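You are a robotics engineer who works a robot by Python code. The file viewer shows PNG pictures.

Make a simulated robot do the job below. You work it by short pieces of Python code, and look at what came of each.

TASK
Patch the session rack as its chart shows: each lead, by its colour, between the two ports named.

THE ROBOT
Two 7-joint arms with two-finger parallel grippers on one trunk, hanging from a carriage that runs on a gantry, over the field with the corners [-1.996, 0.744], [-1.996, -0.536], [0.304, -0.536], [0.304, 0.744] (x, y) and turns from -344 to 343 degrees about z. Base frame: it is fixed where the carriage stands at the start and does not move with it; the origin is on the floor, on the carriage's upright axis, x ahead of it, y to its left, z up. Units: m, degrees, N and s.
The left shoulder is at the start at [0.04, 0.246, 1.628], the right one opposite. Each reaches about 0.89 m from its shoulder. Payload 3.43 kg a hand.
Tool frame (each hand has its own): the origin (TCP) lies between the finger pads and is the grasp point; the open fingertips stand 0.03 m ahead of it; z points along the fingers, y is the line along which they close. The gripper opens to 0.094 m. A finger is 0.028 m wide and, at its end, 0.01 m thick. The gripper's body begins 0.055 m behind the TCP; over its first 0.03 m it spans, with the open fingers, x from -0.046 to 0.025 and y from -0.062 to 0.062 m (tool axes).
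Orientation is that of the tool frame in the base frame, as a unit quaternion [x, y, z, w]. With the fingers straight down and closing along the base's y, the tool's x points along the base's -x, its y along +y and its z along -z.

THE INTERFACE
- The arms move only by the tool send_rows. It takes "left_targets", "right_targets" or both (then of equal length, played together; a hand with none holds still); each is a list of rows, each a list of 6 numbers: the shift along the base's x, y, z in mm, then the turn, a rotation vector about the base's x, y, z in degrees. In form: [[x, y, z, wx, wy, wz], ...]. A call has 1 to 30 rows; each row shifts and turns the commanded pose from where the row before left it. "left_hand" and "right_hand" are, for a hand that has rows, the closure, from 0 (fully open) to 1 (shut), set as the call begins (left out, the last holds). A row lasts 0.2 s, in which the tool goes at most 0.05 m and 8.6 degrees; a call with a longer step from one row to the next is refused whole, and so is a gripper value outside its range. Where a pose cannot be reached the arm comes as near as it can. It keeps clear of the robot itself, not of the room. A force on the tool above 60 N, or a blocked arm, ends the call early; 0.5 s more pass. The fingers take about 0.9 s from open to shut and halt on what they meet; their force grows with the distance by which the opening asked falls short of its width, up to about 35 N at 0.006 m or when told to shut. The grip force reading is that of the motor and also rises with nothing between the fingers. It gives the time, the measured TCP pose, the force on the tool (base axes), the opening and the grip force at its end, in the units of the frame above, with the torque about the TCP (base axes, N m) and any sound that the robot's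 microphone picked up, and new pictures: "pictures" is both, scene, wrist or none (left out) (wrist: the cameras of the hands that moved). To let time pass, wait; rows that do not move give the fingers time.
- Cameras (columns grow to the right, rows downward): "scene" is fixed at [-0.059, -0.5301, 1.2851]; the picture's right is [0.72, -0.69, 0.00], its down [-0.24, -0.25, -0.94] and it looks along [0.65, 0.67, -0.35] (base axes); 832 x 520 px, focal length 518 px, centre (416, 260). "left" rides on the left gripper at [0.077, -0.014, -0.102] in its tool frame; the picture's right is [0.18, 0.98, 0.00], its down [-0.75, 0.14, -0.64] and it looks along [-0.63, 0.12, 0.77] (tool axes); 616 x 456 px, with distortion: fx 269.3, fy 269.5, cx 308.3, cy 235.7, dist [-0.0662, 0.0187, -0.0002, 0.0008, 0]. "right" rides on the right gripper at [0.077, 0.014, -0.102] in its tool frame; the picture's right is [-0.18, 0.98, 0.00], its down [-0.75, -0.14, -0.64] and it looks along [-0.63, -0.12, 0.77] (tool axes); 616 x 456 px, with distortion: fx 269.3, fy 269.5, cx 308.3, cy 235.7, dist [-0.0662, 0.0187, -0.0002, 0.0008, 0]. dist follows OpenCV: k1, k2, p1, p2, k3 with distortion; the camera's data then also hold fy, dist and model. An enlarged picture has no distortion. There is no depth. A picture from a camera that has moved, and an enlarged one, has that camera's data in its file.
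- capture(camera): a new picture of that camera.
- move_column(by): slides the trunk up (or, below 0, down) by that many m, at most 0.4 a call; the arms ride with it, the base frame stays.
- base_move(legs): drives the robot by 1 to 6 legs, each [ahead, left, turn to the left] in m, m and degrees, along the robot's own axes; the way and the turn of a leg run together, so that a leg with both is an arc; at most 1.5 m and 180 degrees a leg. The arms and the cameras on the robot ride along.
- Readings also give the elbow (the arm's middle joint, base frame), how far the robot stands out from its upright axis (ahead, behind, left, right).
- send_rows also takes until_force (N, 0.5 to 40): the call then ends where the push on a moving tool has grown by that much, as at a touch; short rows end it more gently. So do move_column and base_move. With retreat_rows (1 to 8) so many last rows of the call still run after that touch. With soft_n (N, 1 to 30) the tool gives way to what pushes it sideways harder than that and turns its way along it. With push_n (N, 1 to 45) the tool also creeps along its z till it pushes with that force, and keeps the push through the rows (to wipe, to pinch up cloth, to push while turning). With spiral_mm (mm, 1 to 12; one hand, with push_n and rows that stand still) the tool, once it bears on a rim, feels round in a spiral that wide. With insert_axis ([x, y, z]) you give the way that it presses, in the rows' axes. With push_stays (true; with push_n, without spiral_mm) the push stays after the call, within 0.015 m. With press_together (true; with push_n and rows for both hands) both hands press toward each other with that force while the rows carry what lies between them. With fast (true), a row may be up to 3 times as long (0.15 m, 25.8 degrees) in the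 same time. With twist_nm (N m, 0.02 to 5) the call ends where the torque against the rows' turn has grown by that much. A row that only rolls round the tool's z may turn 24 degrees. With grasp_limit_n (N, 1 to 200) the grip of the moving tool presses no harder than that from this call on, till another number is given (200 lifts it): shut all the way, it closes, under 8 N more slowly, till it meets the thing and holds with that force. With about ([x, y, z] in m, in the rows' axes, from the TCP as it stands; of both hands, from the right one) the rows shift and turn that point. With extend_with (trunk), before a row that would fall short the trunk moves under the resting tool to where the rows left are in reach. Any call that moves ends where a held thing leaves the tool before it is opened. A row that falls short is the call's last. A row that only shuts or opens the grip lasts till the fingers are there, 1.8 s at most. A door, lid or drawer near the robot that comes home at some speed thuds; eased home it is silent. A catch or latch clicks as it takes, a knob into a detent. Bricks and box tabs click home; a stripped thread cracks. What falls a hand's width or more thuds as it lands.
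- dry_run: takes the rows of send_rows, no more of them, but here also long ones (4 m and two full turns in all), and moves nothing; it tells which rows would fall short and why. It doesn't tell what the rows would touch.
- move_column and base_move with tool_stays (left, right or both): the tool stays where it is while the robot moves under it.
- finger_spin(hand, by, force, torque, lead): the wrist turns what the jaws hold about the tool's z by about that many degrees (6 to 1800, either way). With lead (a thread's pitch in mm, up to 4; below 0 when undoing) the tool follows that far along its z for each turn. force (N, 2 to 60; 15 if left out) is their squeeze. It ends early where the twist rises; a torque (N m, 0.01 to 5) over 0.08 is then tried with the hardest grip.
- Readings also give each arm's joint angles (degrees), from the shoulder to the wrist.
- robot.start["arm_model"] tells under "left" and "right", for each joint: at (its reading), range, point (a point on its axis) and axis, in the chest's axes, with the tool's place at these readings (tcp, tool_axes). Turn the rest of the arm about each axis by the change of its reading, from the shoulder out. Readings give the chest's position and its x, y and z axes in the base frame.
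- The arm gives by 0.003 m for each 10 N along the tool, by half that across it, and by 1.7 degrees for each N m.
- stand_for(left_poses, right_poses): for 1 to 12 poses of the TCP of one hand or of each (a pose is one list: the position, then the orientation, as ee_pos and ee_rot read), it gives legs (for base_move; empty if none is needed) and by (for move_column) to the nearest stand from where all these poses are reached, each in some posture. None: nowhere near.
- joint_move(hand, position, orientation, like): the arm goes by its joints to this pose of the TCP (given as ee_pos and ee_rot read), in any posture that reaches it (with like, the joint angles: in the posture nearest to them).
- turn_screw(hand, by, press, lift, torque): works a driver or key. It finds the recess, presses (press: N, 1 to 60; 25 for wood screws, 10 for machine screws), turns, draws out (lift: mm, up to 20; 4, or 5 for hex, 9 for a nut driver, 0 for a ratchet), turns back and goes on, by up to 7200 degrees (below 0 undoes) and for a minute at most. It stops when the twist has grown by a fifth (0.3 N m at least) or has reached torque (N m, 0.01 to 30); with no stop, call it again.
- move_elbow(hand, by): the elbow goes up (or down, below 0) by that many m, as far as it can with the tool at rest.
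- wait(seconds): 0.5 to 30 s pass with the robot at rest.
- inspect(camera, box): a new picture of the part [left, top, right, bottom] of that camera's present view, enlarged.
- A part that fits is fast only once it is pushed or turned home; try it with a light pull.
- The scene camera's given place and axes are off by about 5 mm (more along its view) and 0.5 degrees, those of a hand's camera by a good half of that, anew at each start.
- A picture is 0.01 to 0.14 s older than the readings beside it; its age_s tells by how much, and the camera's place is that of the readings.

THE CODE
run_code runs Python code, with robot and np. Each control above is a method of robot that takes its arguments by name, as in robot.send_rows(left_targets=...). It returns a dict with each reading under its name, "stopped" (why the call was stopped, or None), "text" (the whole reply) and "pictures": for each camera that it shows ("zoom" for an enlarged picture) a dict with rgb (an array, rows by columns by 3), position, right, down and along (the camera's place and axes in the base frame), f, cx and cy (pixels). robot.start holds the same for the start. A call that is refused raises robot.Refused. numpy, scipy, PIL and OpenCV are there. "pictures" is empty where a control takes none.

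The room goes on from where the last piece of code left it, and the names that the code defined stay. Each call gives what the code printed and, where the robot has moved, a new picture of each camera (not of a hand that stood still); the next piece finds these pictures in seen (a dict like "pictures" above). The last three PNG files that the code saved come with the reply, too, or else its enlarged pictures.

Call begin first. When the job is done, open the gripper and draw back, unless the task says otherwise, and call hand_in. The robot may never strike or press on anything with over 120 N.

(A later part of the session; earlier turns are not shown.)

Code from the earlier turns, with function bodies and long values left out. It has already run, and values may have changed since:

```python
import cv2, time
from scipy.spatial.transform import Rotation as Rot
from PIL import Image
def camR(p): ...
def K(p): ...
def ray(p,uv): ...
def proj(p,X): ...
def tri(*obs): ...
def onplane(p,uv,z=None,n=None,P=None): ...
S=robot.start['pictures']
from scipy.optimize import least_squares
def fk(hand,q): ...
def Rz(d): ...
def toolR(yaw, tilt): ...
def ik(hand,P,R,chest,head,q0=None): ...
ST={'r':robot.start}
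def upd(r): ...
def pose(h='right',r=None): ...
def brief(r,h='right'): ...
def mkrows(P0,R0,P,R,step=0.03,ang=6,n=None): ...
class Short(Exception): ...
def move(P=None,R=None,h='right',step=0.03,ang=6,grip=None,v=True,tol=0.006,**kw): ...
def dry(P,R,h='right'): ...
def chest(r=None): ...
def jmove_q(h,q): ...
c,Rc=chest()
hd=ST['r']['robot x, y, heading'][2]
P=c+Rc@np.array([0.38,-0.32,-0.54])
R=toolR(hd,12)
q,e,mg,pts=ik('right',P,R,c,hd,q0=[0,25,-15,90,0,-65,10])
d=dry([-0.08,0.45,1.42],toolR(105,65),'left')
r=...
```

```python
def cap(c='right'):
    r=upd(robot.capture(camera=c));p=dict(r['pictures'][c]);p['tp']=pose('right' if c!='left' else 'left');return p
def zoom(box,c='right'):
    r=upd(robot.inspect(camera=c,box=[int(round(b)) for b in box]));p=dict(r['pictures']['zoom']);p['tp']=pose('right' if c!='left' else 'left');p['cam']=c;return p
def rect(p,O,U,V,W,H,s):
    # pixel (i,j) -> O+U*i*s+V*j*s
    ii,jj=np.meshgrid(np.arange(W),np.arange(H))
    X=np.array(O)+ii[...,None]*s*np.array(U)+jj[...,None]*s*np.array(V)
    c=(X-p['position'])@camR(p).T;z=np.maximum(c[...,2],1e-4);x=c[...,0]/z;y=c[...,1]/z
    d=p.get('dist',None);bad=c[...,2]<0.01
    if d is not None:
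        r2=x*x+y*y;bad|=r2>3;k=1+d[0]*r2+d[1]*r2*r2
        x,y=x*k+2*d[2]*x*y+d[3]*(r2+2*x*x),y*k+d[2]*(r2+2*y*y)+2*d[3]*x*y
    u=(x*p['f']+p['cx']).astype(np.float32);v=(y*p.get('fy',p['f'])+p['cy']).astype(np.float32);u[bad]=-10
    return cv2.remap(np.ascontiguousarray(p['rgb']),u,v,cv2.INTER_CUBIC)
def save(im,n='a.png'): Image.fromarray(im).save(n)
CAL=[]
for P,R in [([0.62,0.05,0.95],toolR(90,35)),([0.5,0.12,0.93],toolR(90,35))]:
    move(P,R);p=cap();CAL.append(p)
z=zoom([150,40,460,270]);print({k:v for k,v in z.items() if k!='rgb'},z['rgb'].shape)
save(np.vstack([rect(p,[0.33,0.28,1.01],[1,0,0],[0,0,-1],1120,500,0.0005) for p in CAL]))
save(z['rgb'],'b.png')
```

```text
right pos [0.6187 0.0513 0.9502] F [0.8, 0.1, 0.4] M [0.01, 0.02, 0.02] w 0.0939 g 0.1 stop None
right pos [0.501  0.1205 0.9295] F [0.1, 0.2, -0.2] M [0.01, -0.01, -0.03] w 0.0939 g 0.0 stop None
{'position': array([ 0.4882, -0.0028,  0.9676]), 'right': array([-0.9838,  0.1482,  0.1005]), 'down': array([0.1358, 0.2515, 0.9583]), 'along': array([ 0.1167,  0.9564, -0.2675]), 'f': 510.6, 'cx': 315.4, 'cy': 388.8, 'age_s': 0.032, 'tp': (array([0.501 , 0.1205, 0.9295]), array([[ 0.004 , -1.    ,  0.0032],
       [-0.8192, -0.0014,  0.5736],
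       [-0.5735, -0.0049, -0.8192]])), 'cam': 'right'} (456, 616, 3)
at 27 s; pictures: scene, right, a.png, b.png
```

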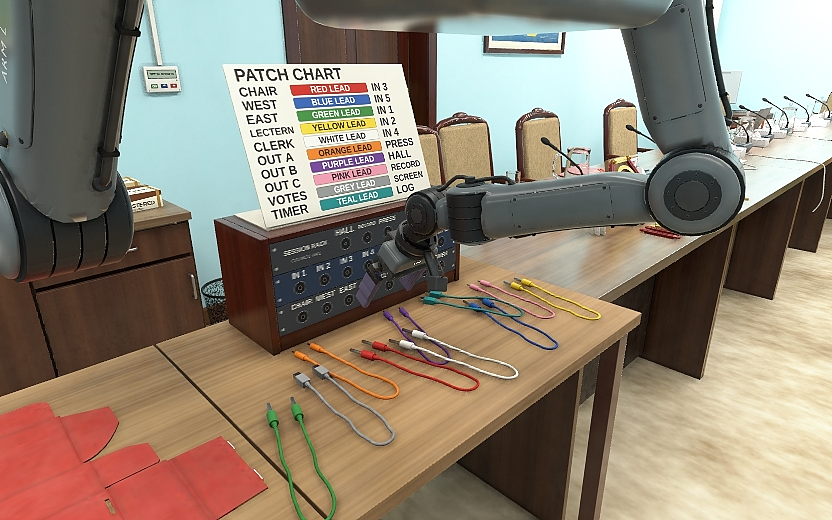

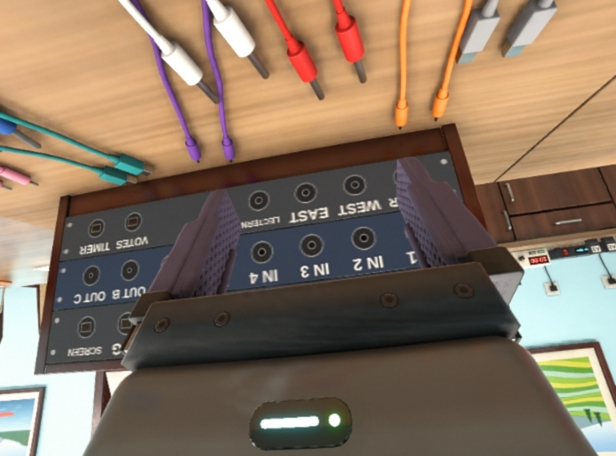

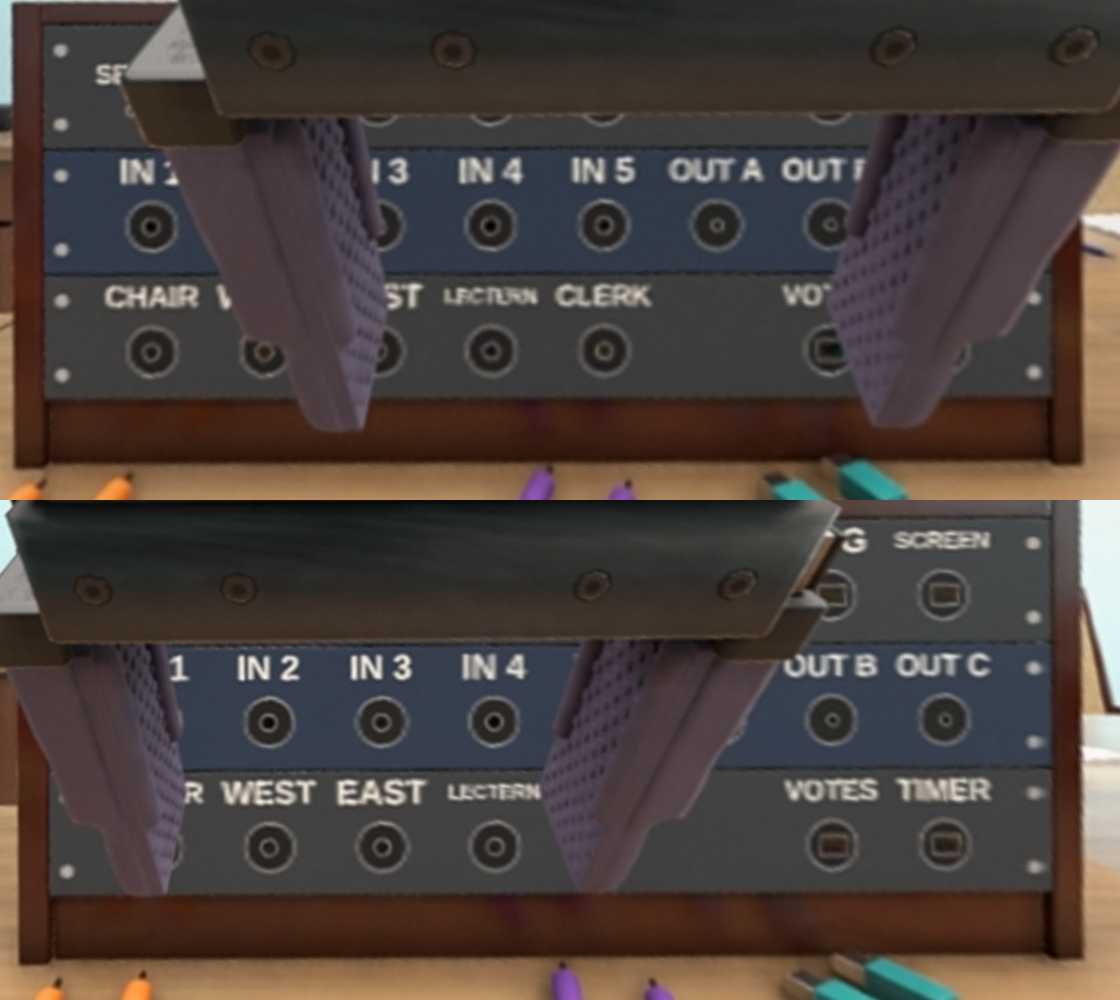

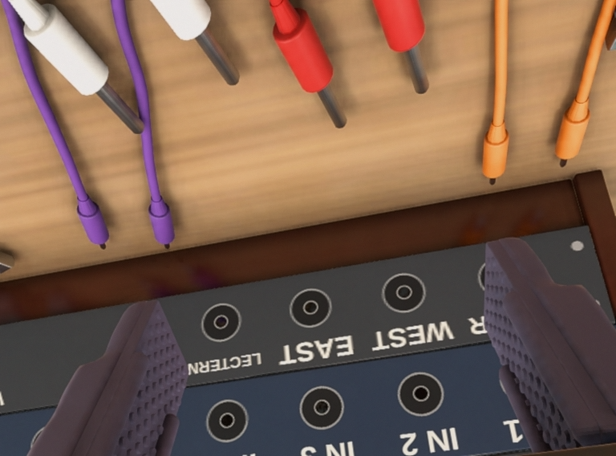

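```python
PORT={}
for i,n in enumerate(['CHAIR','WEST','EAST','LECTERN','CLERK',None,'VOTES','TIMER']):
    if n:PORT[n]=(i,0)
for i,n in enumerate(['IN1','IN2','IN3','IN4','IN5','OUTA','OUTB','OUTC']):PORT[n]=(i,1)
for i,n in enumerate([None,None,'HALL','RECORD','PRESS',None,'LOG','SCREEN']):
    if n:PORT[n]=(i,2)
PP={n:np.array([0.407+0.0565*i,0.28,0.835+0.0625*j]) for n,(i,j) in PORT.items()}
def ringfind(p,X,search=0.012,s=0.0002):
    n=int((0.0155+search)/s);O=X+np.array([-n*s,0,n*s])
    im=rect(p,O,[1,0,0],[0,0,-1],2*n+1,2*n+1,s).astype(np.float32).mean(2)
    m=int(0.0152/s);yy,xx=np.mgrid[-m:m+1,-m:m+1];rr=np.hypot(xx,yy)*s
    T=(np.exp(-((rr-0.0125)/0.0007)**2)*1.0+0.35*(rr>0.0125)).astype(np.float32);M=((rr>0.0095)&(rr<0.0150)).astype(np.float32)
    c=cv2.matchTemplate(im,T,cv2.TM_CCOEFF_NORMED,mask=M);c=np.nan_to_num(c,nan=0,posinf=0,neginf=0)
    j,i=np.unravel_index(c.argmax(),c.shape)
    if min(i,j)==0 or max(i,j)==c.shape[0]-1:return None,0
    di=0.5*(c[j,i-1]-c[j,i+1])/(c[j,i-1]-2*c[j,i]+c[j,i+1]-1e-12);dj=0.5*(c[j-1,i]-c[j+1,i])/(c[j-1,i]-2*c[j,i]+c[j+1,i]-1e-12)
    return O+np.array([(i+di+m)*s,0,-(j+dj+m)*s]),float(c[j,i])
def rollR(R,d): return Rot.from_euler('y',d,degrees=True).as_matrix()@R
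CZ=[]
poses=[([0.46,0.17,0.90],toolR(90,35)),([0.42,0.14,0.96],toolR(70,40)),([0.5,0.18,1.0],toolR(90,35)),([0.55,0.15,0.95],rollR(toolR(90,40),20)),([0.62,0.19,0.93],toolR(90,35)),([0.66,0.15,0.95],rollR(toolR(90,40),-20)),([0.72,0.15,1.0],toolR(110,30)),([0.78,0.19,0.97],toolR(90,35)),([0.78,0.18,0.89],toolR(90,25)),([0.70,0.10,0.93],toolR(75,50)),([0.62,0.03,0.98],toolR(90,45))]
for P,R in poses:
    move(P,R,v=False)
    for b in ([0,90,308,318],[154,70,462,298],[308,60,616,288]):CZ.append(zoom(b))
OBS=[]
for k,p in enumerate(CZ):
    for n,X in PP.items():
        uv=proj(p,X)
        if 25<uv[0]<591 and 25<uv[1]<431:
            Y,sc=ringfind(p,X)
            if sc>0.75:OBS.append((k,n,proj(p,Y),sc))
print(len(OBS),np.bincount([o[0]//3 for o in OBS]),np.percentile([o[3] for o in OBS],[10,50,90]))
save(np.zeros((8,8,3),np.uint8))
```

```text
20 [0 2 1 2 0 4 9 1 1] [0.7528 0.7613 0.7818]
at 41 s; pictures: scene, right, a.png
```

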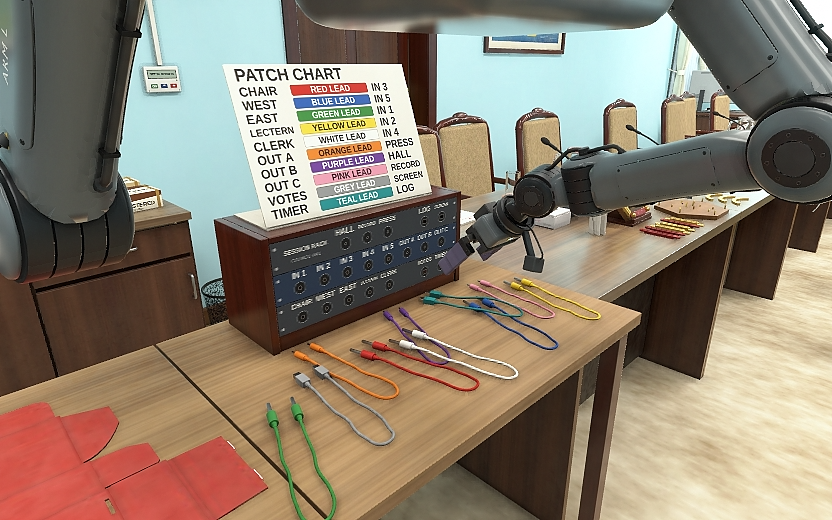

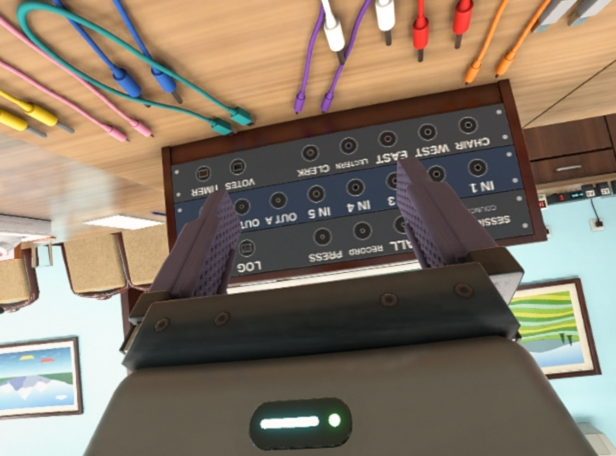

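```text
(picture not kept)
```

```python
tiles=[];prof=[]
for k,p in enumerate(CZ):
    for n,X in PP.items():
        uv=proj(p,X)
        if 25<uv[0]<591 and 25<uv[1]<431 and k%3==1:
            Y,sc=ringfind(p,X)
            if sc>0.5:
                im=rect(p,Y+np.array([-0.018,0,0.018]),[1,0,0],[0,0,-1],181,181,0.0002)
                yy,xx=np.mgrid[-90:91,-90:91];rr=np.round(np.hypot(xx,yy)).astype(int)
                prof.append([im.mean(2)[rr==i].mean() for i in range(50,76)])
                cv2.putText(im,f'{k} {sc:.2f}',(2,175),0,0.5,(0,255,0),1);cv2.circle(im,(90,90),1,(255,0,0),-1);tiles.append(im)
print(len(tiles),np.mean(prof,0).round(0))
sel=tiles[::max(1,len(tiles)//18)][:18]
save(np.vstack([np.hstack(sel[i:i+6]) for i in range(0,len(sel)-5,6)]))
```

```text
105 [ 49.  48.  48.  48.  53.  64.  81. 105. 129. 150. 163. 166. 159. 145. 126. 106.  91.  82.  79.  78.  78.  79.  79.  79.  80.  80.]
at 41 s; pictures: a.png
```

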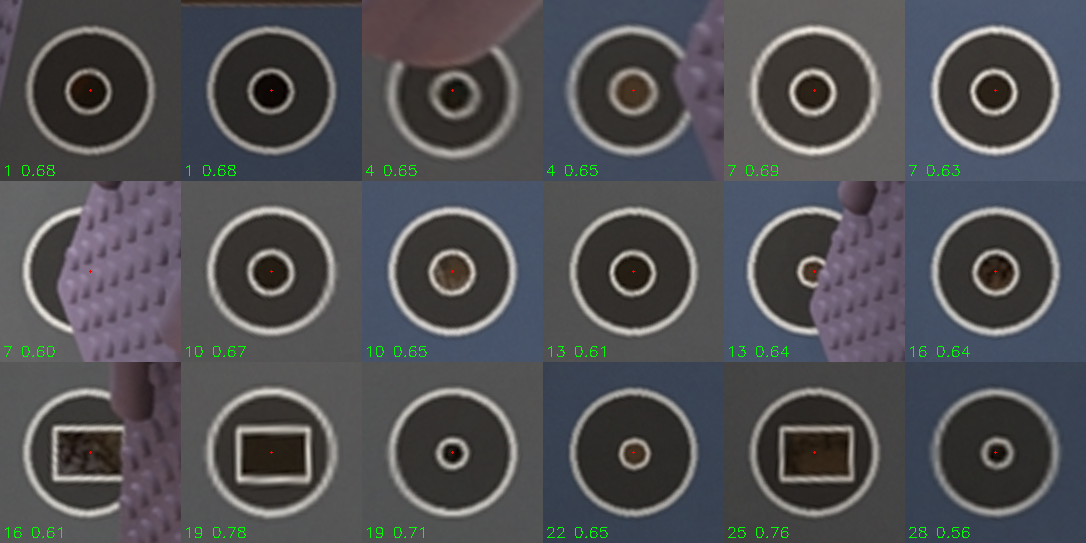

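```python
def ringfind(p,X,search=0.010,s=0.0002):
    n=int((0.0155+search)/s);O=X+np.array([-n*s,0,n*s])
    im=rect(p,O,[1,0,0],[0,0,-1],2*n+1,2*n+1,s).astype(np.float32).mean(2)
    m=int(0.0152/s);yy,xx=np.mgrid[-m:m+1,-m:m+1];rr=np.hypot(xx,yy)*s
    T=(np.exp(-((rr-0.01215)/0.0008)**2)*1.0+0.27*(rr>0.01215)).astype(np.float32);M=((rr>0.0098)&(rr<0.0148)).astype(np.float32)
    c=cv2.matchTemplate(im,T,cv2.TM_CCOEFF_NORMED,mask=M);c=np.nan_to_num(c,nan=0,posinf=0,neginf=0)
    j,i=np.unravel_index(c.argmax(),c.shape)
    if min(i,j)==0 or max(i,j)==c.shape[0]-1:return None,0
    di=0.5*(c[j,i-1]-c[j,i+1])/(c[j,i-1]-2*c[j,i]+c[j,i+1]-1e-12);dj=0.5*(c[j-1,i]-c[j+1,i])/(c[j-1,i]-2*c[j,i]+c[j+1,i]-1e-12)
    return O+np.array([(i+di+m)*s,0,-(j+dj+m)*s]),float(c[j,i])
OBS=[]
for k,p in enumerate(CZ):
    for n,X in PP.items():
        uv=proj(p,X)
        if 25<uv[0]<591 and 25<uv[1]<431:
            Y,sc=ringfind(p,X)
            if sc>0.85:OBS.append((k,n,proj(p,Y),sc))
print(len(OBS),np.bincount([o[0]//3 for o in OBS]))
def corr(p,c):
    q=dict(p);R=camR(p);q['position']=np.array(p['position'])+R.T@c[:3];R2=Rot.from_rotvec(c[3:6]).as_matrix().T@R
    q['right'],q['down'],q['along']=R2;return q
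def grid(g,n):
    i,j=PORT[n];return np.array(g[:3])+Rz(g[5])@np.array([g[3]*i,0,g[4]*j])
def res(x):
    cs=[corr(p,x[:6]) for p in CZ]
    return np.concatenate([proj(cs[k],grid(x[6:],n))-uv for k,n,uv,sc in OBS])
s=least_squares(res,np.r_[np.zeros(6),0.407,0.28,0.835,0.0565,0.0625,0],loss='soft_l1',x_scale=[1e-3]*3+[1e-2]*3+[1e-3]*5+[0.1])
print(s.x[:3]*1000,np.degrees(s.x[3:6]),s.x[6:],s.x[9:11]*1000,np.sqrt(np.mean(s.fun**2)))
E=s.fun.reshape(-1,2);kk=np.array([o[0] for o in OBS])
for k in range(len(poses)):print(k,E[kk//3==k].mean(0),E[kk//3==k].std(0))
for p in CZ[::6]:
    P,R=p['tp'];print(R.T@(p['position']-P),R.T@p['along'],R.T@p['right'])
```

```text
212 [17 23 28 19 16 18 25 15  5 20 26]
[-3.4073  1.0158 -7.8531] [ 0.1373 -0.0556  0.281 ] [ 0.41    0.2713  0.8389  0.0561  0.0623 -0.2036] [56.1079 62.2814] 1.0740737301602201
0 [ 2.4935 -0.7068] [0.4529 0.2435]
1 [ 0.6292 -0.0578] [0.4483 0.4203]
2 [-1.8893 -0.7749] [0.6584 0.3819]
3 [-0.5919  0.7594] [0.5998 0.6385]
4 [ 0.3745 -0.0504] [0.6038 0.2563]
5 [-0.267   0.6954] [0.4622 0.4527]
6 [-0.4945  0.183 ] [0.1784 0.1311]
7 [1.2672 0.6721] [0.3968 0.1271]
8 [ 0.3602 -3.0506] [0.4101 0.0691]
9 [-1.2759  0.5042] [0.6438 0.3319]
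10 [ 0.8678 -0.2767] [0.1749 0.1437]
[ 0.078   0.0124 -0.1004] [-0.6299 -0.1184  0.7676] [-0.1857  0.9826 -0.0008]
[ 0.0775  0.0137 -0.101 ] [-0.6308 -0.1173  0.767 ] [-0.1847  0.9828 -0.0016]
[ 0.0776  0.0128 -0.0996] [-0.6321 -0.115   0.7663] [-0.1818  0.9832 -0.0024]
[ 0.0793  0.0143 -0.1003] [-0.6319 -0.1206  0.7656] [-0.1848  0.9828  0.0023]
[ 0.0782  0.0125 -0.1008] [-0.63   -0.1175  0.7676] [-0.1859  0.9826 -0.0022]
[ 0.0785  0.0138 -0.1006] [-0.6329 -0.1177  0.7653] [-0.1836  0.9829 -0.0006]
at 41 s; pictures: none, as the robot has not moved
```

```python
C0=np.array([0.077,0.014,-0.102]);P,R=CZ[0]['tp'];RC0=Rot.from_matrix(np.array([camR(p)@p['tp'][1] for p in CZ])).mean().as_matrix()
def corr2(p,c):
    P,R=p['tp'];q=dict(p);q['position']=P+R@(C0+c[:3]);R2=Rot.from_rotvec(c[3:6]).as_matrix().T@RC0@R.T
    q['right'],q['down'],q['along']=R2;return q
def res2(x):
    cs=[corr2(p,x[:6]) for p in CZ]
    return np.concatenate([proj(cs[k],grid(x[6:],n))-uv for k,n,uv,sc in OBS])
s2=least_squares(res2,np.r_[np.zeros(6),0.407,0.28,0.835,0.0565,0.0625,0],loss='soft_l1',x_scale=[1e-3]*3+[1e-2]*3+[1e-3]*5+[0.1])
print(s2.x[:3]*1000,np.degrees(s2.x[3:6]),s2.x[6:],s2.x[9:11]*1000,np.sqrt(np.mean(s2.fun**2)))
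E=s2.fun.reshape(-1,2)
for k in range(len(poses)):print(k,E[kk//3==k].mean(0),E[kk//3==k].std(0))
# per-pose PnP against the grid
for k in range(len(poses)):
    ob=[o for o in OBS if o[0]//3==k]
    f=lambda c:np.concatenate([proj(corr2(CZ[o[0]],c),grid(s2.x[6:],o[1]))-o[2] for o in ob])
    t=least_squares(f,s2.x[:6],x_scale=[1e-3]*3+[1e-2]*3,loss='soft_l1')
    print(k,len(ob),t.x[:3]*1000,np.degrees(t.x[3:]),np.sqrt(np.mean(t.fun**2)).round(2))
```

```text
[ 3.9594 -2.297  -3.4756] [0.004  0.1249 0.2223] [0.4087 0.2732 0.8398 0.056  0.0622 0.0187] [55.9539 62.1555] 1.0364324325261942
0 [-0.1374 -0.9539] [0.1705 0.3478]
1 [-0.4163  0.758 ] [0.2109 0.1892]
2 [-0.6519 -0.2037] [0.4569 0.1652]
3 [1.5334 0.3395] [0.2499 0.0723]
4 [1.6043 1.0659] [0.9657 0.2716]
5 [1.6016 0.4237] [0.9236 0.2114]
6 [-2.032   0.0885] [0.323  0.1516]
7 [-0.3564 -0.7391] [0.4495 0.1116]
8 [ 0.3867 -0.8082] [0.5155 0.4714]
9 [-1.0484 -0.179 ] [0.3308 0.3246]
10 [ 1.4099 -0.3633] [0.1582 0.0774]
0 17 [ 3.5354 -2.0298 -3.4413] [0.1489 0.0405 0.2927] 0.05
1 23 [ 3.6804 -2.2064 -4.3049] [0.0444 0.0653 0.1892] 0.05
2 28 [ 3.7109 -2.7076 -2.974 ] [0.0438 0.1036 0.2255] 0.06
3 19 [ 3.6516 -1.0764 -3.5799] [-0.0057  0.0437  0.1863] 0.06
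4 16 [ 2.9031 -1.9307 -3.1077] [0.0409 0.2055 0.143 ] 0.06
5 18 [ 4.1707 -2.1651 -4.2575] [-0.0156  0.2338  0.2138] 0.05
6 25 [ 3.9417 -2.2723 -3.4439] [-0.0091 -0.0606  0.1363] 0.04
7 15 [ 3.6374 -1.7059 -3.4202] [ 0.1187 -0.0256  0.1804] 0.06
8 5 [ 2.3475 -2.2681 -3.3701] [0.4328 0.1565 0.3055] 0.04
9 20 [ 4.1645 -2.9785 -4.2026] [0.0683 0.1132 0.1803] 0.06
10 26 [ 3.2191 -0.8614 -3.3075] [0.087  0.0692 0.1683] 0.04
at 41 s; pictures: none, as the robot has not moved
```

```python
HE=s2.x[:6].copy();G=s2.x[6:].copy();PP={n:grid(G,n) for n in PORT}
def rcap(): return corr2(cap('right'),HE)
def rzoom(b): return corr2(zoom(b,'right'),HE)
def top(p,x0,x1,y0,y1,z,s,gridmm=None):
    im=rect(p,[x0,y1,z],[1,0,0],[0,-1,0],int((x1-x0)/s),int((y1-y0)/s),s)
    if gridmm:
        g=gridmm/1000
        for x in np.arange(np.ceil(x0/g)*g,x1,g):
            u=int(round((x-x0)/s));cv2.line(im,(u,0),(u,8),(0,0,255),1);cv2.putText(im,f'{x*1000:.0f}',(u-12,20),0,0.38,(0,0,255),1)
        for y in np.arange(np.ceil(y0/g)*g,y1,g):
            v=int(round((y1-y)/s));cv2.line(im,(0,v),(8,v),(0,0,255),1);cv2.putText(im,f'{y*1000:.0f}',(10,v+4),0,0.38,(0,0,255),1)
    return im
SV=[]
for P in ([0.8,0.16,1.0],[0.62,0.16,1.0],[0.45,0.16,1.0],[0.33,0.15,1.0]):
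    move(P,toolR(90,-10),v=False);SV.append((rcap(),rzoom([154,0,462,228])))
# table height by photo-consistency on bare wood
def ncc(a,b):
    a=a.astype(np.float32).mean(2);b=b.astype(np.float32).mean(2);a=a-cv2.GaussianBlur(a,(0,0),6);b=b-cv2.GaussianBlur(b,(0,0),6)
    return float((a*b).sum()/np.sqrt((a*a).sum()*(b*b).sum()))
for z in np.arange(0.772,0.796,0.002):
    print(round(z,3),round(ncc(top(SV[0][0],0.65,0.70,0.03,0.12,z,0.0005),top(SV[1][0],0.65,0.70,0.03,0.12,z,0.0005)),2),round(ncc(top(SV[2][0],0.29,0.33,0.16,0.2,z,0.0005),top(SV[3][0],0.29,0.33,0.16,0.2,z,0.0005)),2))
save(np.hstack([top(SV[2][0],0.2,0.6,-0.15,0.28,0.788,0.0007,50),top(SV[0][0],0.6,1.0,-0.15,0.28,0.788,0.0007,50)]))
```

```text
0.772 0.08 0.01
0.774 0.08 -0.03
0.776 0.08 -0.06
0.778 0.08 -0.07
0.78 0.08 -0.05
0.782 0.07 0.01
0.784 0.07 0.11
0.786 0.06 0.27
0.788 0.06 0.46
0.79 0.05 0.64
0.792 0.05 0.74
0.794 0.04 0.69
0.796 0.04 0.5
at 48 s; pictures: scene, right, a.png
```

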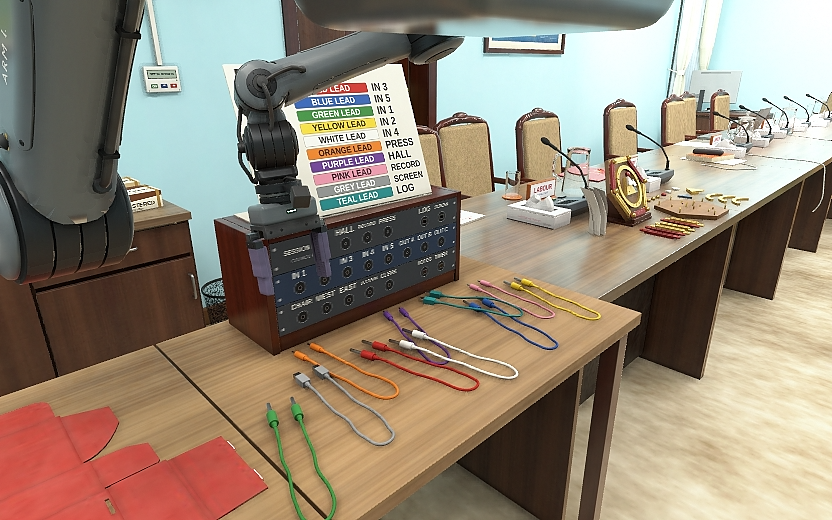

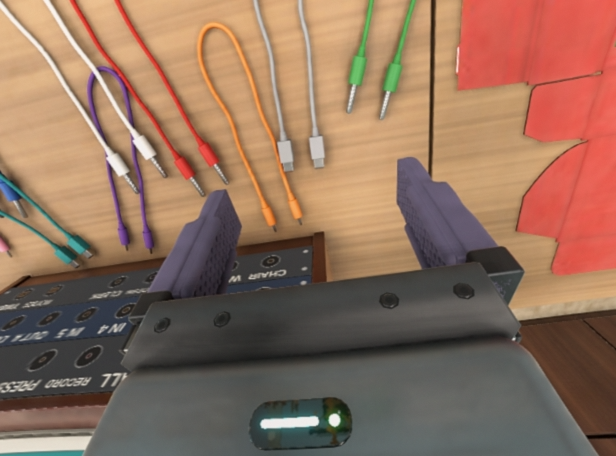

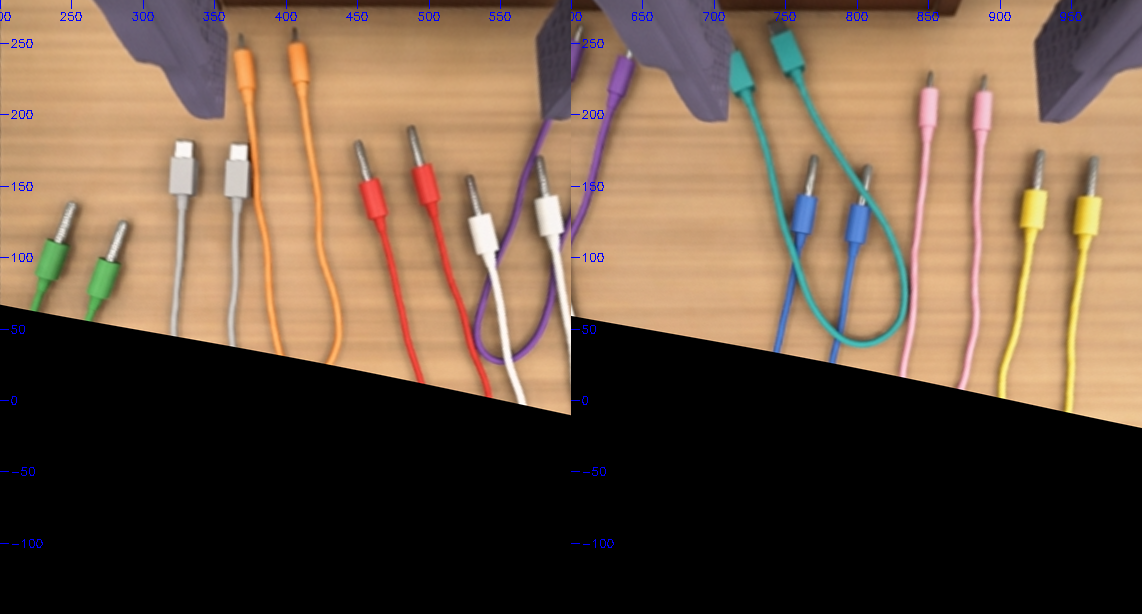

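```python
move([0.5,0.08,0.98],toolR(90,0),v=False)
TT={}
for t in (0,20,35,45):
    move([0.68,0.08,0.86],toolR(90,t),grip=1.0,v=False)
    move([0.68,0.08,0.832],toolR(90,t),v=False)
    r=upd(robot.send_rows(right_targets=[[0,0,-1.5,0,0,0]]*24,until_force=2.5))
    brief(r);TT[t]=(pose()[0][2],r['right_contact_force'],r['right_moment'])
    if t==35:
        zs=zoom([440,215,580,305],'scene');zr=zoom([240,110,390,220])
    move([0.68,0.08,0.86],toolR(90,t),v=False)
print(TT)
save(zs['rgb'],'a.png');save(zr['rgb'],'b.png')
```

```text
right pos [0.6825 0.0797 0.8101] F [-0.7, 1.0, 0.0] M [0.03, 0.02, -0.01] w 0.0001 g 23.8 stop stopped in row 18 (right hand): the force on the tool changed by as much as was asked; the commanded pose now lies on the row's line, as far along as the tool got
right pos [0.6794 0.0788 0.8129] F [0.4, -0.7, 0.2] M [0.03, -0.02, -0.06] w 0.0001 g 24.2 stop stopped in row 15 (right hand): the force on the tool changed by as much as was asked; the commanded pose now lies on the row's line, as far along as the tool got
right pos [0.6781 0.0782 0.812 ] F [0.3, -1.0, 0.4] M [0.03, 0.01, 0.03] w 0.0001 g 24.6 stop stopped in row 15 (right hand): the force on the tool changed by as much as was asked; the commanded pose now lies on the row's line, as far along as the tool got
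right pos [0.6801 0.0777 0.812 ] F [-0.3, 0.9, 0.7] M [0.01, 0.01, 0.02] w 0.0001 g 24.4 stop stopped in row 17 (right hand): the force on the tool changed by as much as was asked; the commanded pose now lies on the row's line, as far along as the tool got
{0: (np.float64(0.8101), [-0.7, 1.0, 0.0], [0.03, 0.02, -0.01]), 20: (np.float64(0.8129), [0.4, -0.7, 0.2], [0.03, -0.02, -0.06]), 35: (np.float64(0.812), [0.3, -1.0, 0.4], [0.03, 0.01, 0.03]), 45: (np.float64(0.812), [-0.3, 0.9, 0.7], [0.01, 0.01, 0.02])}
at 77 s; pictures: scene, right, a.png, b.png
```

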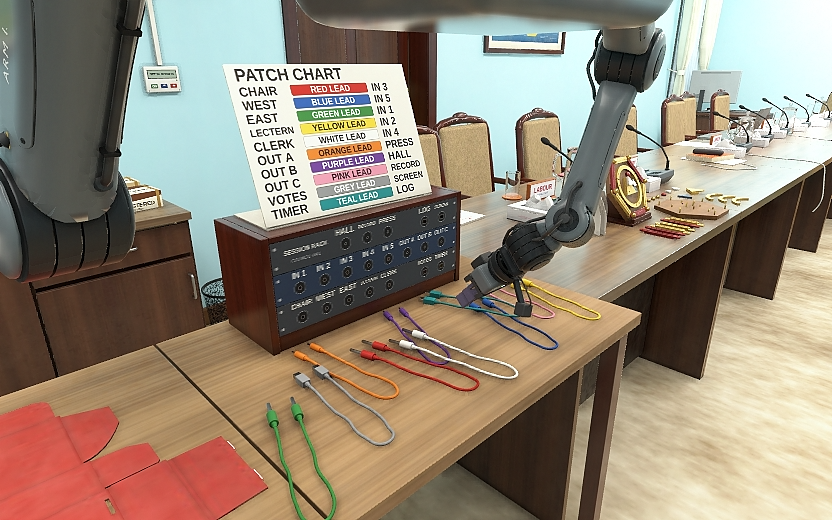

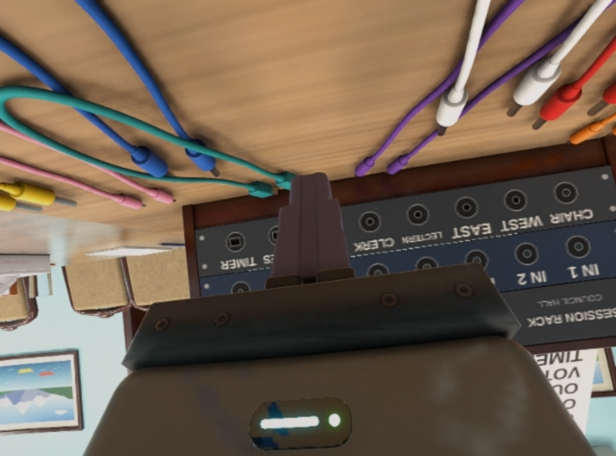

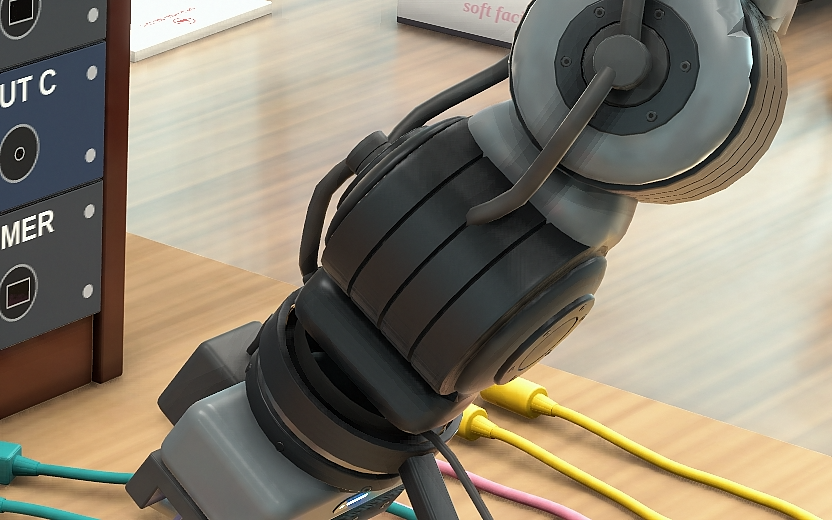

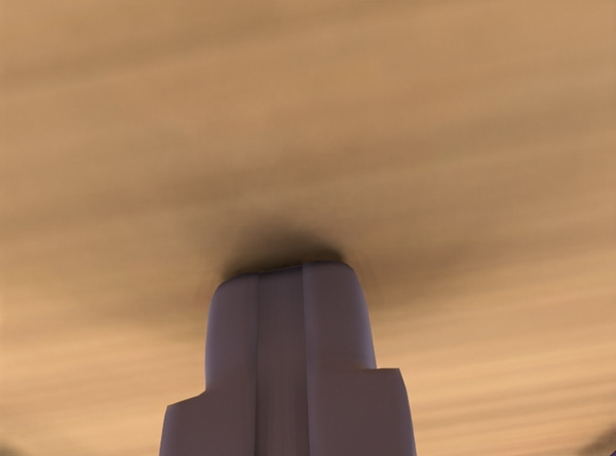

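```python
ZT=0.7798
move([0.68,0.0,0.98],toolR(90,10),grip=0.0,v=False)
move([0.85,-0.05,1.0],toolR(90,10),v=False)
SZ=[zoom(b,'scene') for b in ([280,225,400,335],[350,200,470,310])]
SO=[]
for k,p in enumerate(SZ):
    for n,X in PP.items():
        uv=proj(p,X)
        if 40<uv[0]<790 and 40<uv[1]<480:
            Y,sc=ringfind(p,X,search=0.02)
            if sc>0.75:SO.append((k,n,proj(p,Y),sc))
f=lambda c:np.r_[np.concatenate([proj(corr(SZ[k],c),PP[n])-uv for k,n,uv,sc in SO]),c[:3]*20,c[3:]*10]
t=least_squares(f,np.zeros(6),x_scale=[1e-3]*3+[1e-2]*3,loss='soft_l1');SC=t.x
print(len(SO),SC[:3]*1000,np.degrees(SC[3:]),np.sqrt(np.mean(t.fun[:-6]**2)))
def szoom(X,half=0.06):
    p0=corr(S['scene'],SC);uv=proj(p0,X);w=max(70,half*517.7/np.linalg.norm(np.array(X)-p0['position']))
    return corr(zoom([uv[0]-w,uv[1]-w*0.625,uv[0]+w,uv[1]+w*0.625],'scene'),SC)
def rzoomX(X,half=0.05,c=None):
    p0=corr2(dict(S['right'],tp=pose()),HE);uv=proj(p0,X);w=max(52,half*269/np.linalg.norm(np.array(X)-p0['position']));h=w*456/616
    u=np.clip(uv[0],w,616-w);v=np.clip(uv[1],h,456-h)
    return rzoom([u-w,v-h,u+w,v+h])
ims=[]
for X in ([0.48,0.15],[0.39,0.225],[0.347,0.16]):
    move([X[0]+0.01,min(X[1]+0.03,0.2),0.90],toolR(90,0),v=False)
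    p=rzoomX([X[0],X[1],0.787],0.06)
    ims.append(top(p,X[0]-0.04,X[0]+0.04,X[1]-0.045,X[1]+0.045,0.7865,0.0002,10))
save(np.hstack([i[:449,:399] for i in ims]))
move([0.45,0.1,1.0],toolR(90,10),v=False)
save(szoom([0.39,0.17,0.785])['rgb'],'b.png')
```

```text
28 [ 3.3641 -8.9182 -9.655 ] [-0.0034 -0.181   0.3791] 0.05584340283213129
at 87 s; pictures: scene, right, a.png, b.png
```

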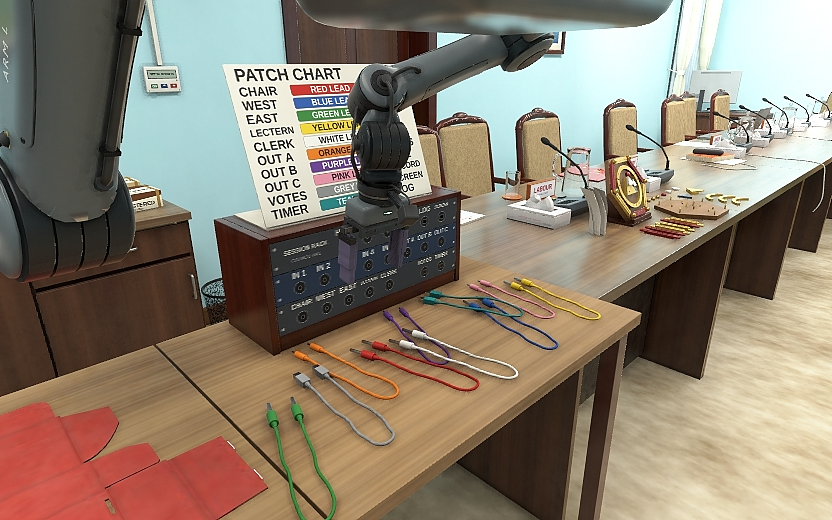

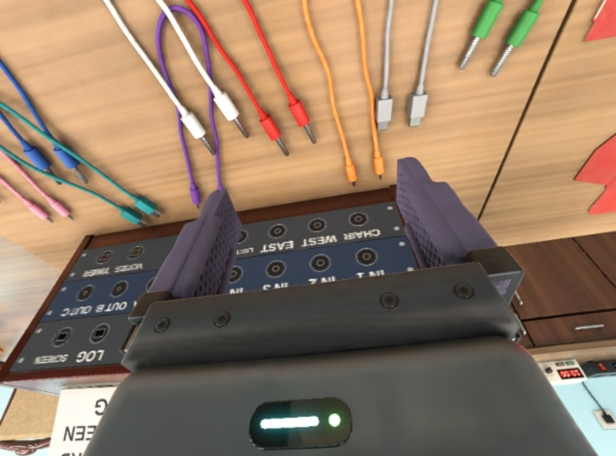

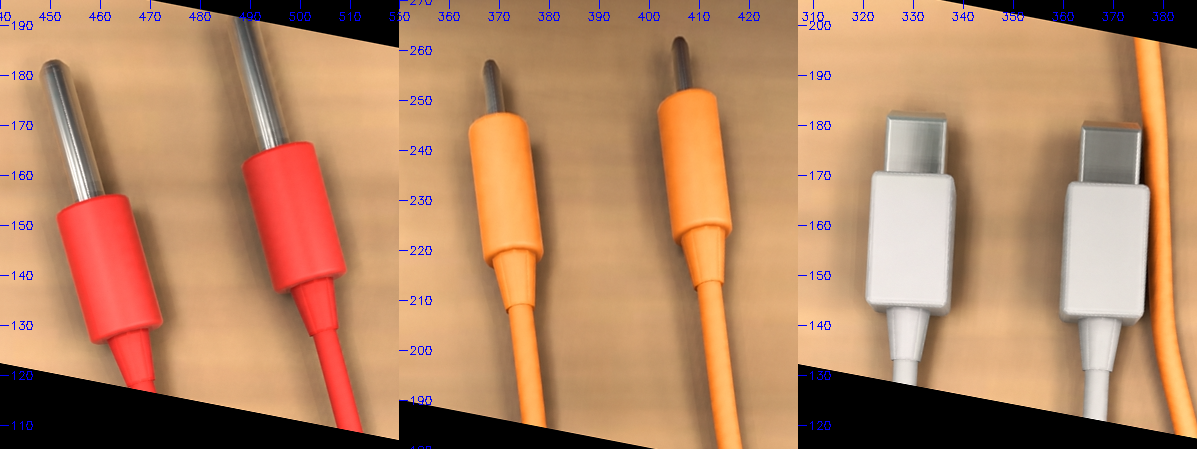

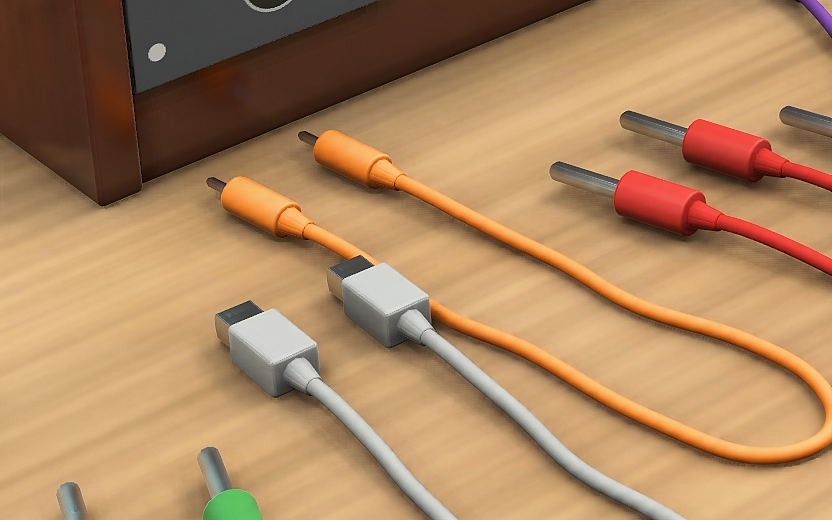

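```python
def survey(xs=(0.33,0.52,0.72,0.9),y=0.03,z=1.03,s=0.00075,name='a.png',x0=0.2,x1=1.02):
    global SV
    SV=[]
    if abs(pose()[0][0]-xs[-1])<abs(pose()[0][0]-xs[0]):xs=xs[::-1]
    for x in xs:
        move([x,y,z],toolR(90,-5),v=False);SV.append(rcap())
    SV.sort(key=lambda p:p['position'][0])
    save(mosaic(SV,x0,x1,s),name)
def mosaic(SV,x0,x1,s):
    ims=[top(p,x0,x1,-0.16,0.29,0.784,s,50) for p in SV];W=ims[0].shape[1];xx=x0+np.arange(W)*s
    idx=np.argmin(abs(xx[:,None]-np.array([p['position'][0]+0.01 for p in SV])),1);out=ims[0].copy()
    for k,im in enumerate(ims):out[:,idx==k]=im[:,idx==k]
    return out
for x in (0.33,0.9): dry([x,-0.02,1.08],toolR(90,-5))
```

```text
right [0.33, -0.02, 1.08] -> right hand would fall short: row 3, 4, 5, 6, 7 (row 3: joint 5, 7 at its end (1 is at the shoulder); short by 0.02 m and 1.0 degrees; another posture of the arm reaches the last pose; with extend_with the robot looks for a place from which the rows are in reach)
right [0.9, -0.02, 1.08] -> every row is in reach
at 87 s; pictures: scene
```

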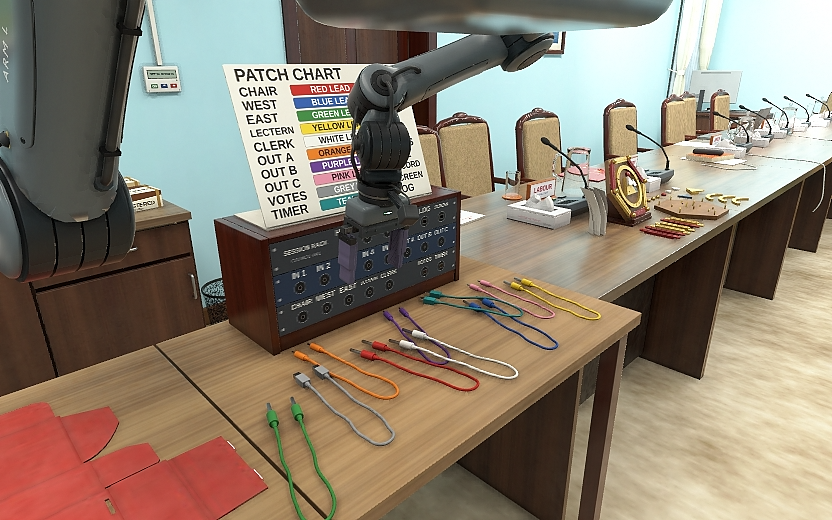

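```python
print(ST['r']['right_joint angles'],ST['r']['right_elbow'],chest()[0])
move([0.8,0.0,1.03],toolR(90,20));print(ST['r']['right_joint angles'])
def smap(x0=0.2,x1=1.02,s=0.00075,z=0.784):
    ps=[corr(zoom(b,'scene'),SC) for b in ([240,260,660,520],[240,320,500,483],[360,265,620,428])]
    out=None
    for p in ps:
        im=top(p,x0,x1,-0.16,0.29,z,s,None);m=cv2.erode((im.sum(2)>0).astype(np.uint8),np.ones((5,5)))>0
        if out is None:out=im
        else:out[m]=im[m]
    for x in np.arange(np.ceil(x0/0.05)*0.05,x1,0.05):
        u=int(round((x-x0)/s));cv2.putText(out,f'{x*1000:.0f}',(u-12,12),0,0.38,(0,255,255),1)
        for y in np.arange(-0.15,0.29,0.05):
            v=int(round((0.29-y)/s));cv2.circle(out,(u,v),1,(0,0,255),-1)
    for y in np.arange(-0.15,0.29,0.05):cv2.putText(out,f'{y*1000:.0f}',(4,int(round((0.29-y)/s))+4),0,0.38,(0,0,255),1)
    return out
save(smap())
```

```text
[62.8, 36.9, -101.0, 112.7, -67.7, -40.0, 158.7] [0.7304, 0.0304, 1.3421] [ 0.2974 -0.249   1.4806]
right pos [ 0.8009 -0.0018  1.03  ] F [-0.1, -0.7, -0.9] M [0.02, 0.01, 0.0] w 0.0939 g 0.0 stop None
[56.6, 103.0, -108.1, 120.7, -20.1, -18.0, 90.9]
at 91 s; pictures: scene, right, a.png
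```

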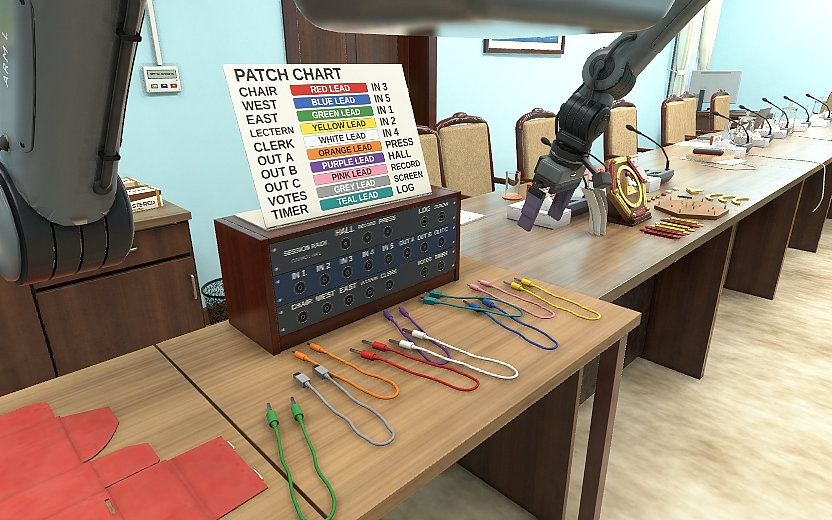

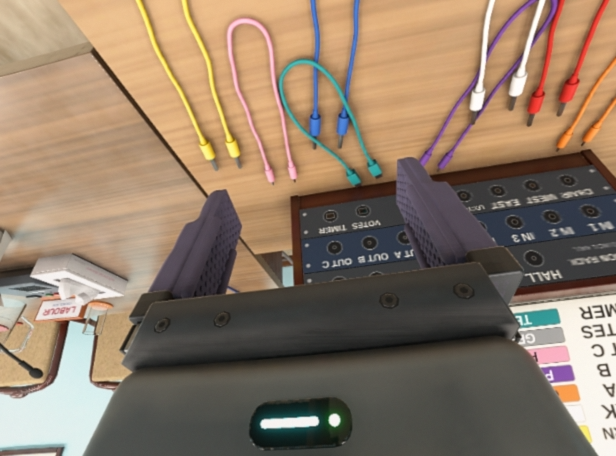

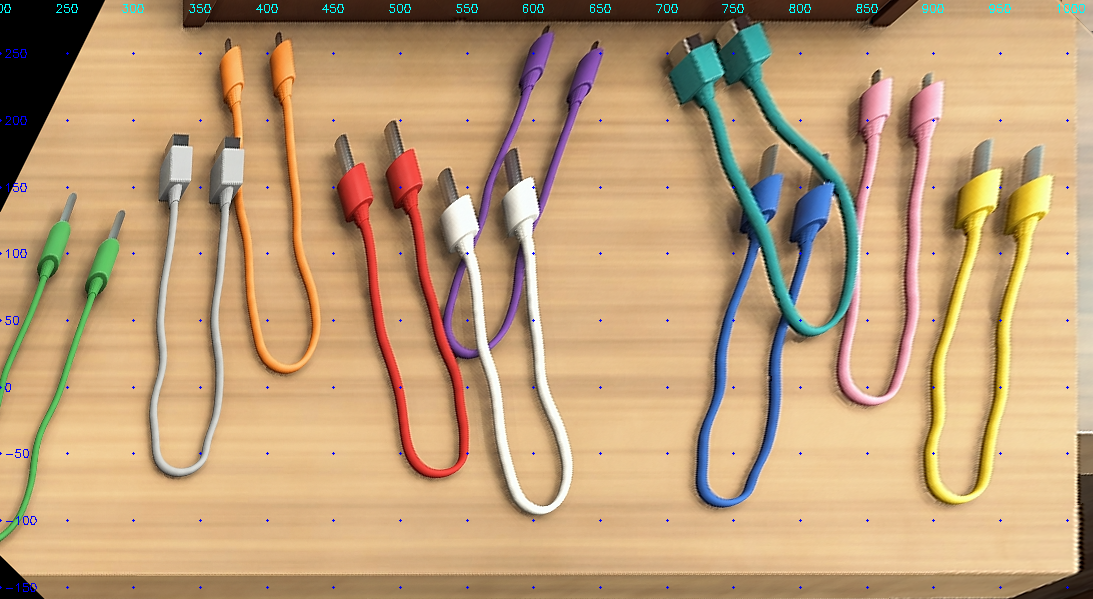

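```python
def drypath(way,h='right'):
    P0,R0=pose(h);rows=[]
    for P,R in way:
        n=max(1,min(4,int(np.ceil(np.linalg.norm(np.array(P)-P0)/0.1))),int(np.ceil(np.linalg.norm(Rot.from_matrix(R@R0.T).as_rotvec(degrees=True))/30)))
        rows+=mkrows(P0,R0,P,R,n=n);P0,R0=np.array(P,float),R
    d=robot.dry_run(**{h+'_targets':rows});print(len(rows),d['text'][:400]);return 'every row' in d['text']
for yw in (0,180):
    R=toolR(yw,0)
    drypath([([0.917,-0.083,0.9],R),([0.917,-0.083,0.811],R),([0.917,0.05,1.0],R),([0.917,0.1,1.12],R),([0.68,0.1,1.12],R),([0.68,0.05,1.0],R),([0.68,-0.09,0.815],R)])
```

```text
18 right hand would fall short: row 10, 11, 12, 13, 14, 15, 16, 17, 18 (row 10: joint 5, 7 at its end (1 is at the shoulder); short by 0.023 m and 0.0 degrees; another posture of the arm reaches the last pose; with extend_with the robot looks for a place from which the rows are in reach)
18 every row is in reach
at 91 s; pictures: scene
```

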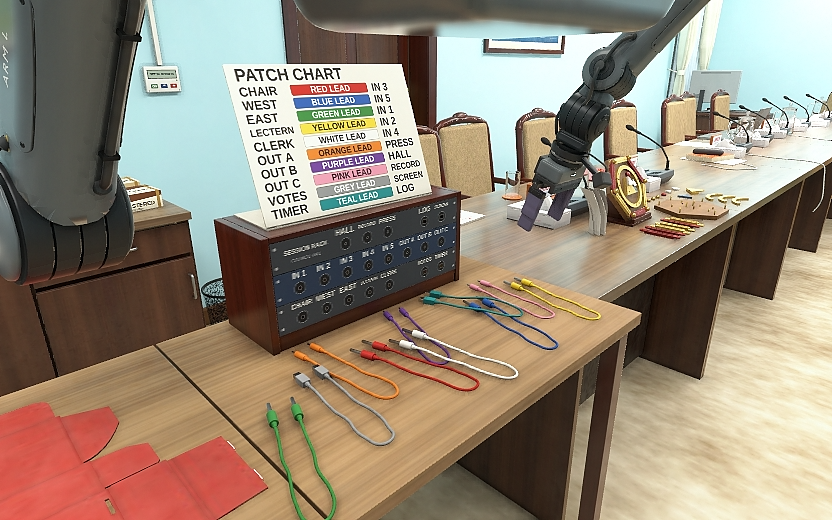

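```python
def gw(w): return float(np.clip(1-w/0.094,0,1))
RV=toolR(180,0)
move([0.917,-0.083,0.9],RV,grip=gw(0.024))
move([0.917,-0.083,0.85],RV)
print(ST['r']['right_joint angles'],ST['r']['right_elbow'])
p=rzoomX([0.917,-0.083,0.782],0.05)
save(top(p,0.87,0.96,-0.12,-0.04,0.782,0.00025,10))
```

```text
right pos [ 0.9162 -0.0811  0.9003] F [0.8, 0.5, 0.3] M [0.02, 0.02, 0.01] w 0.0241 g 0.1 stop None
right pos [ 0.9157 -0.0815  0.8508] F [-0.6, 0.2, -0.1] M [-0.01, -0.03, 0.04] w 0.0241 g 0.1 stop None
[42.7, 76.1, -117.7, 75.5, -15.5, 4.2, 4.1] [0.8669, -0.1612, 1.3892]
at 95 s; pictures: scene, right, a.png
```

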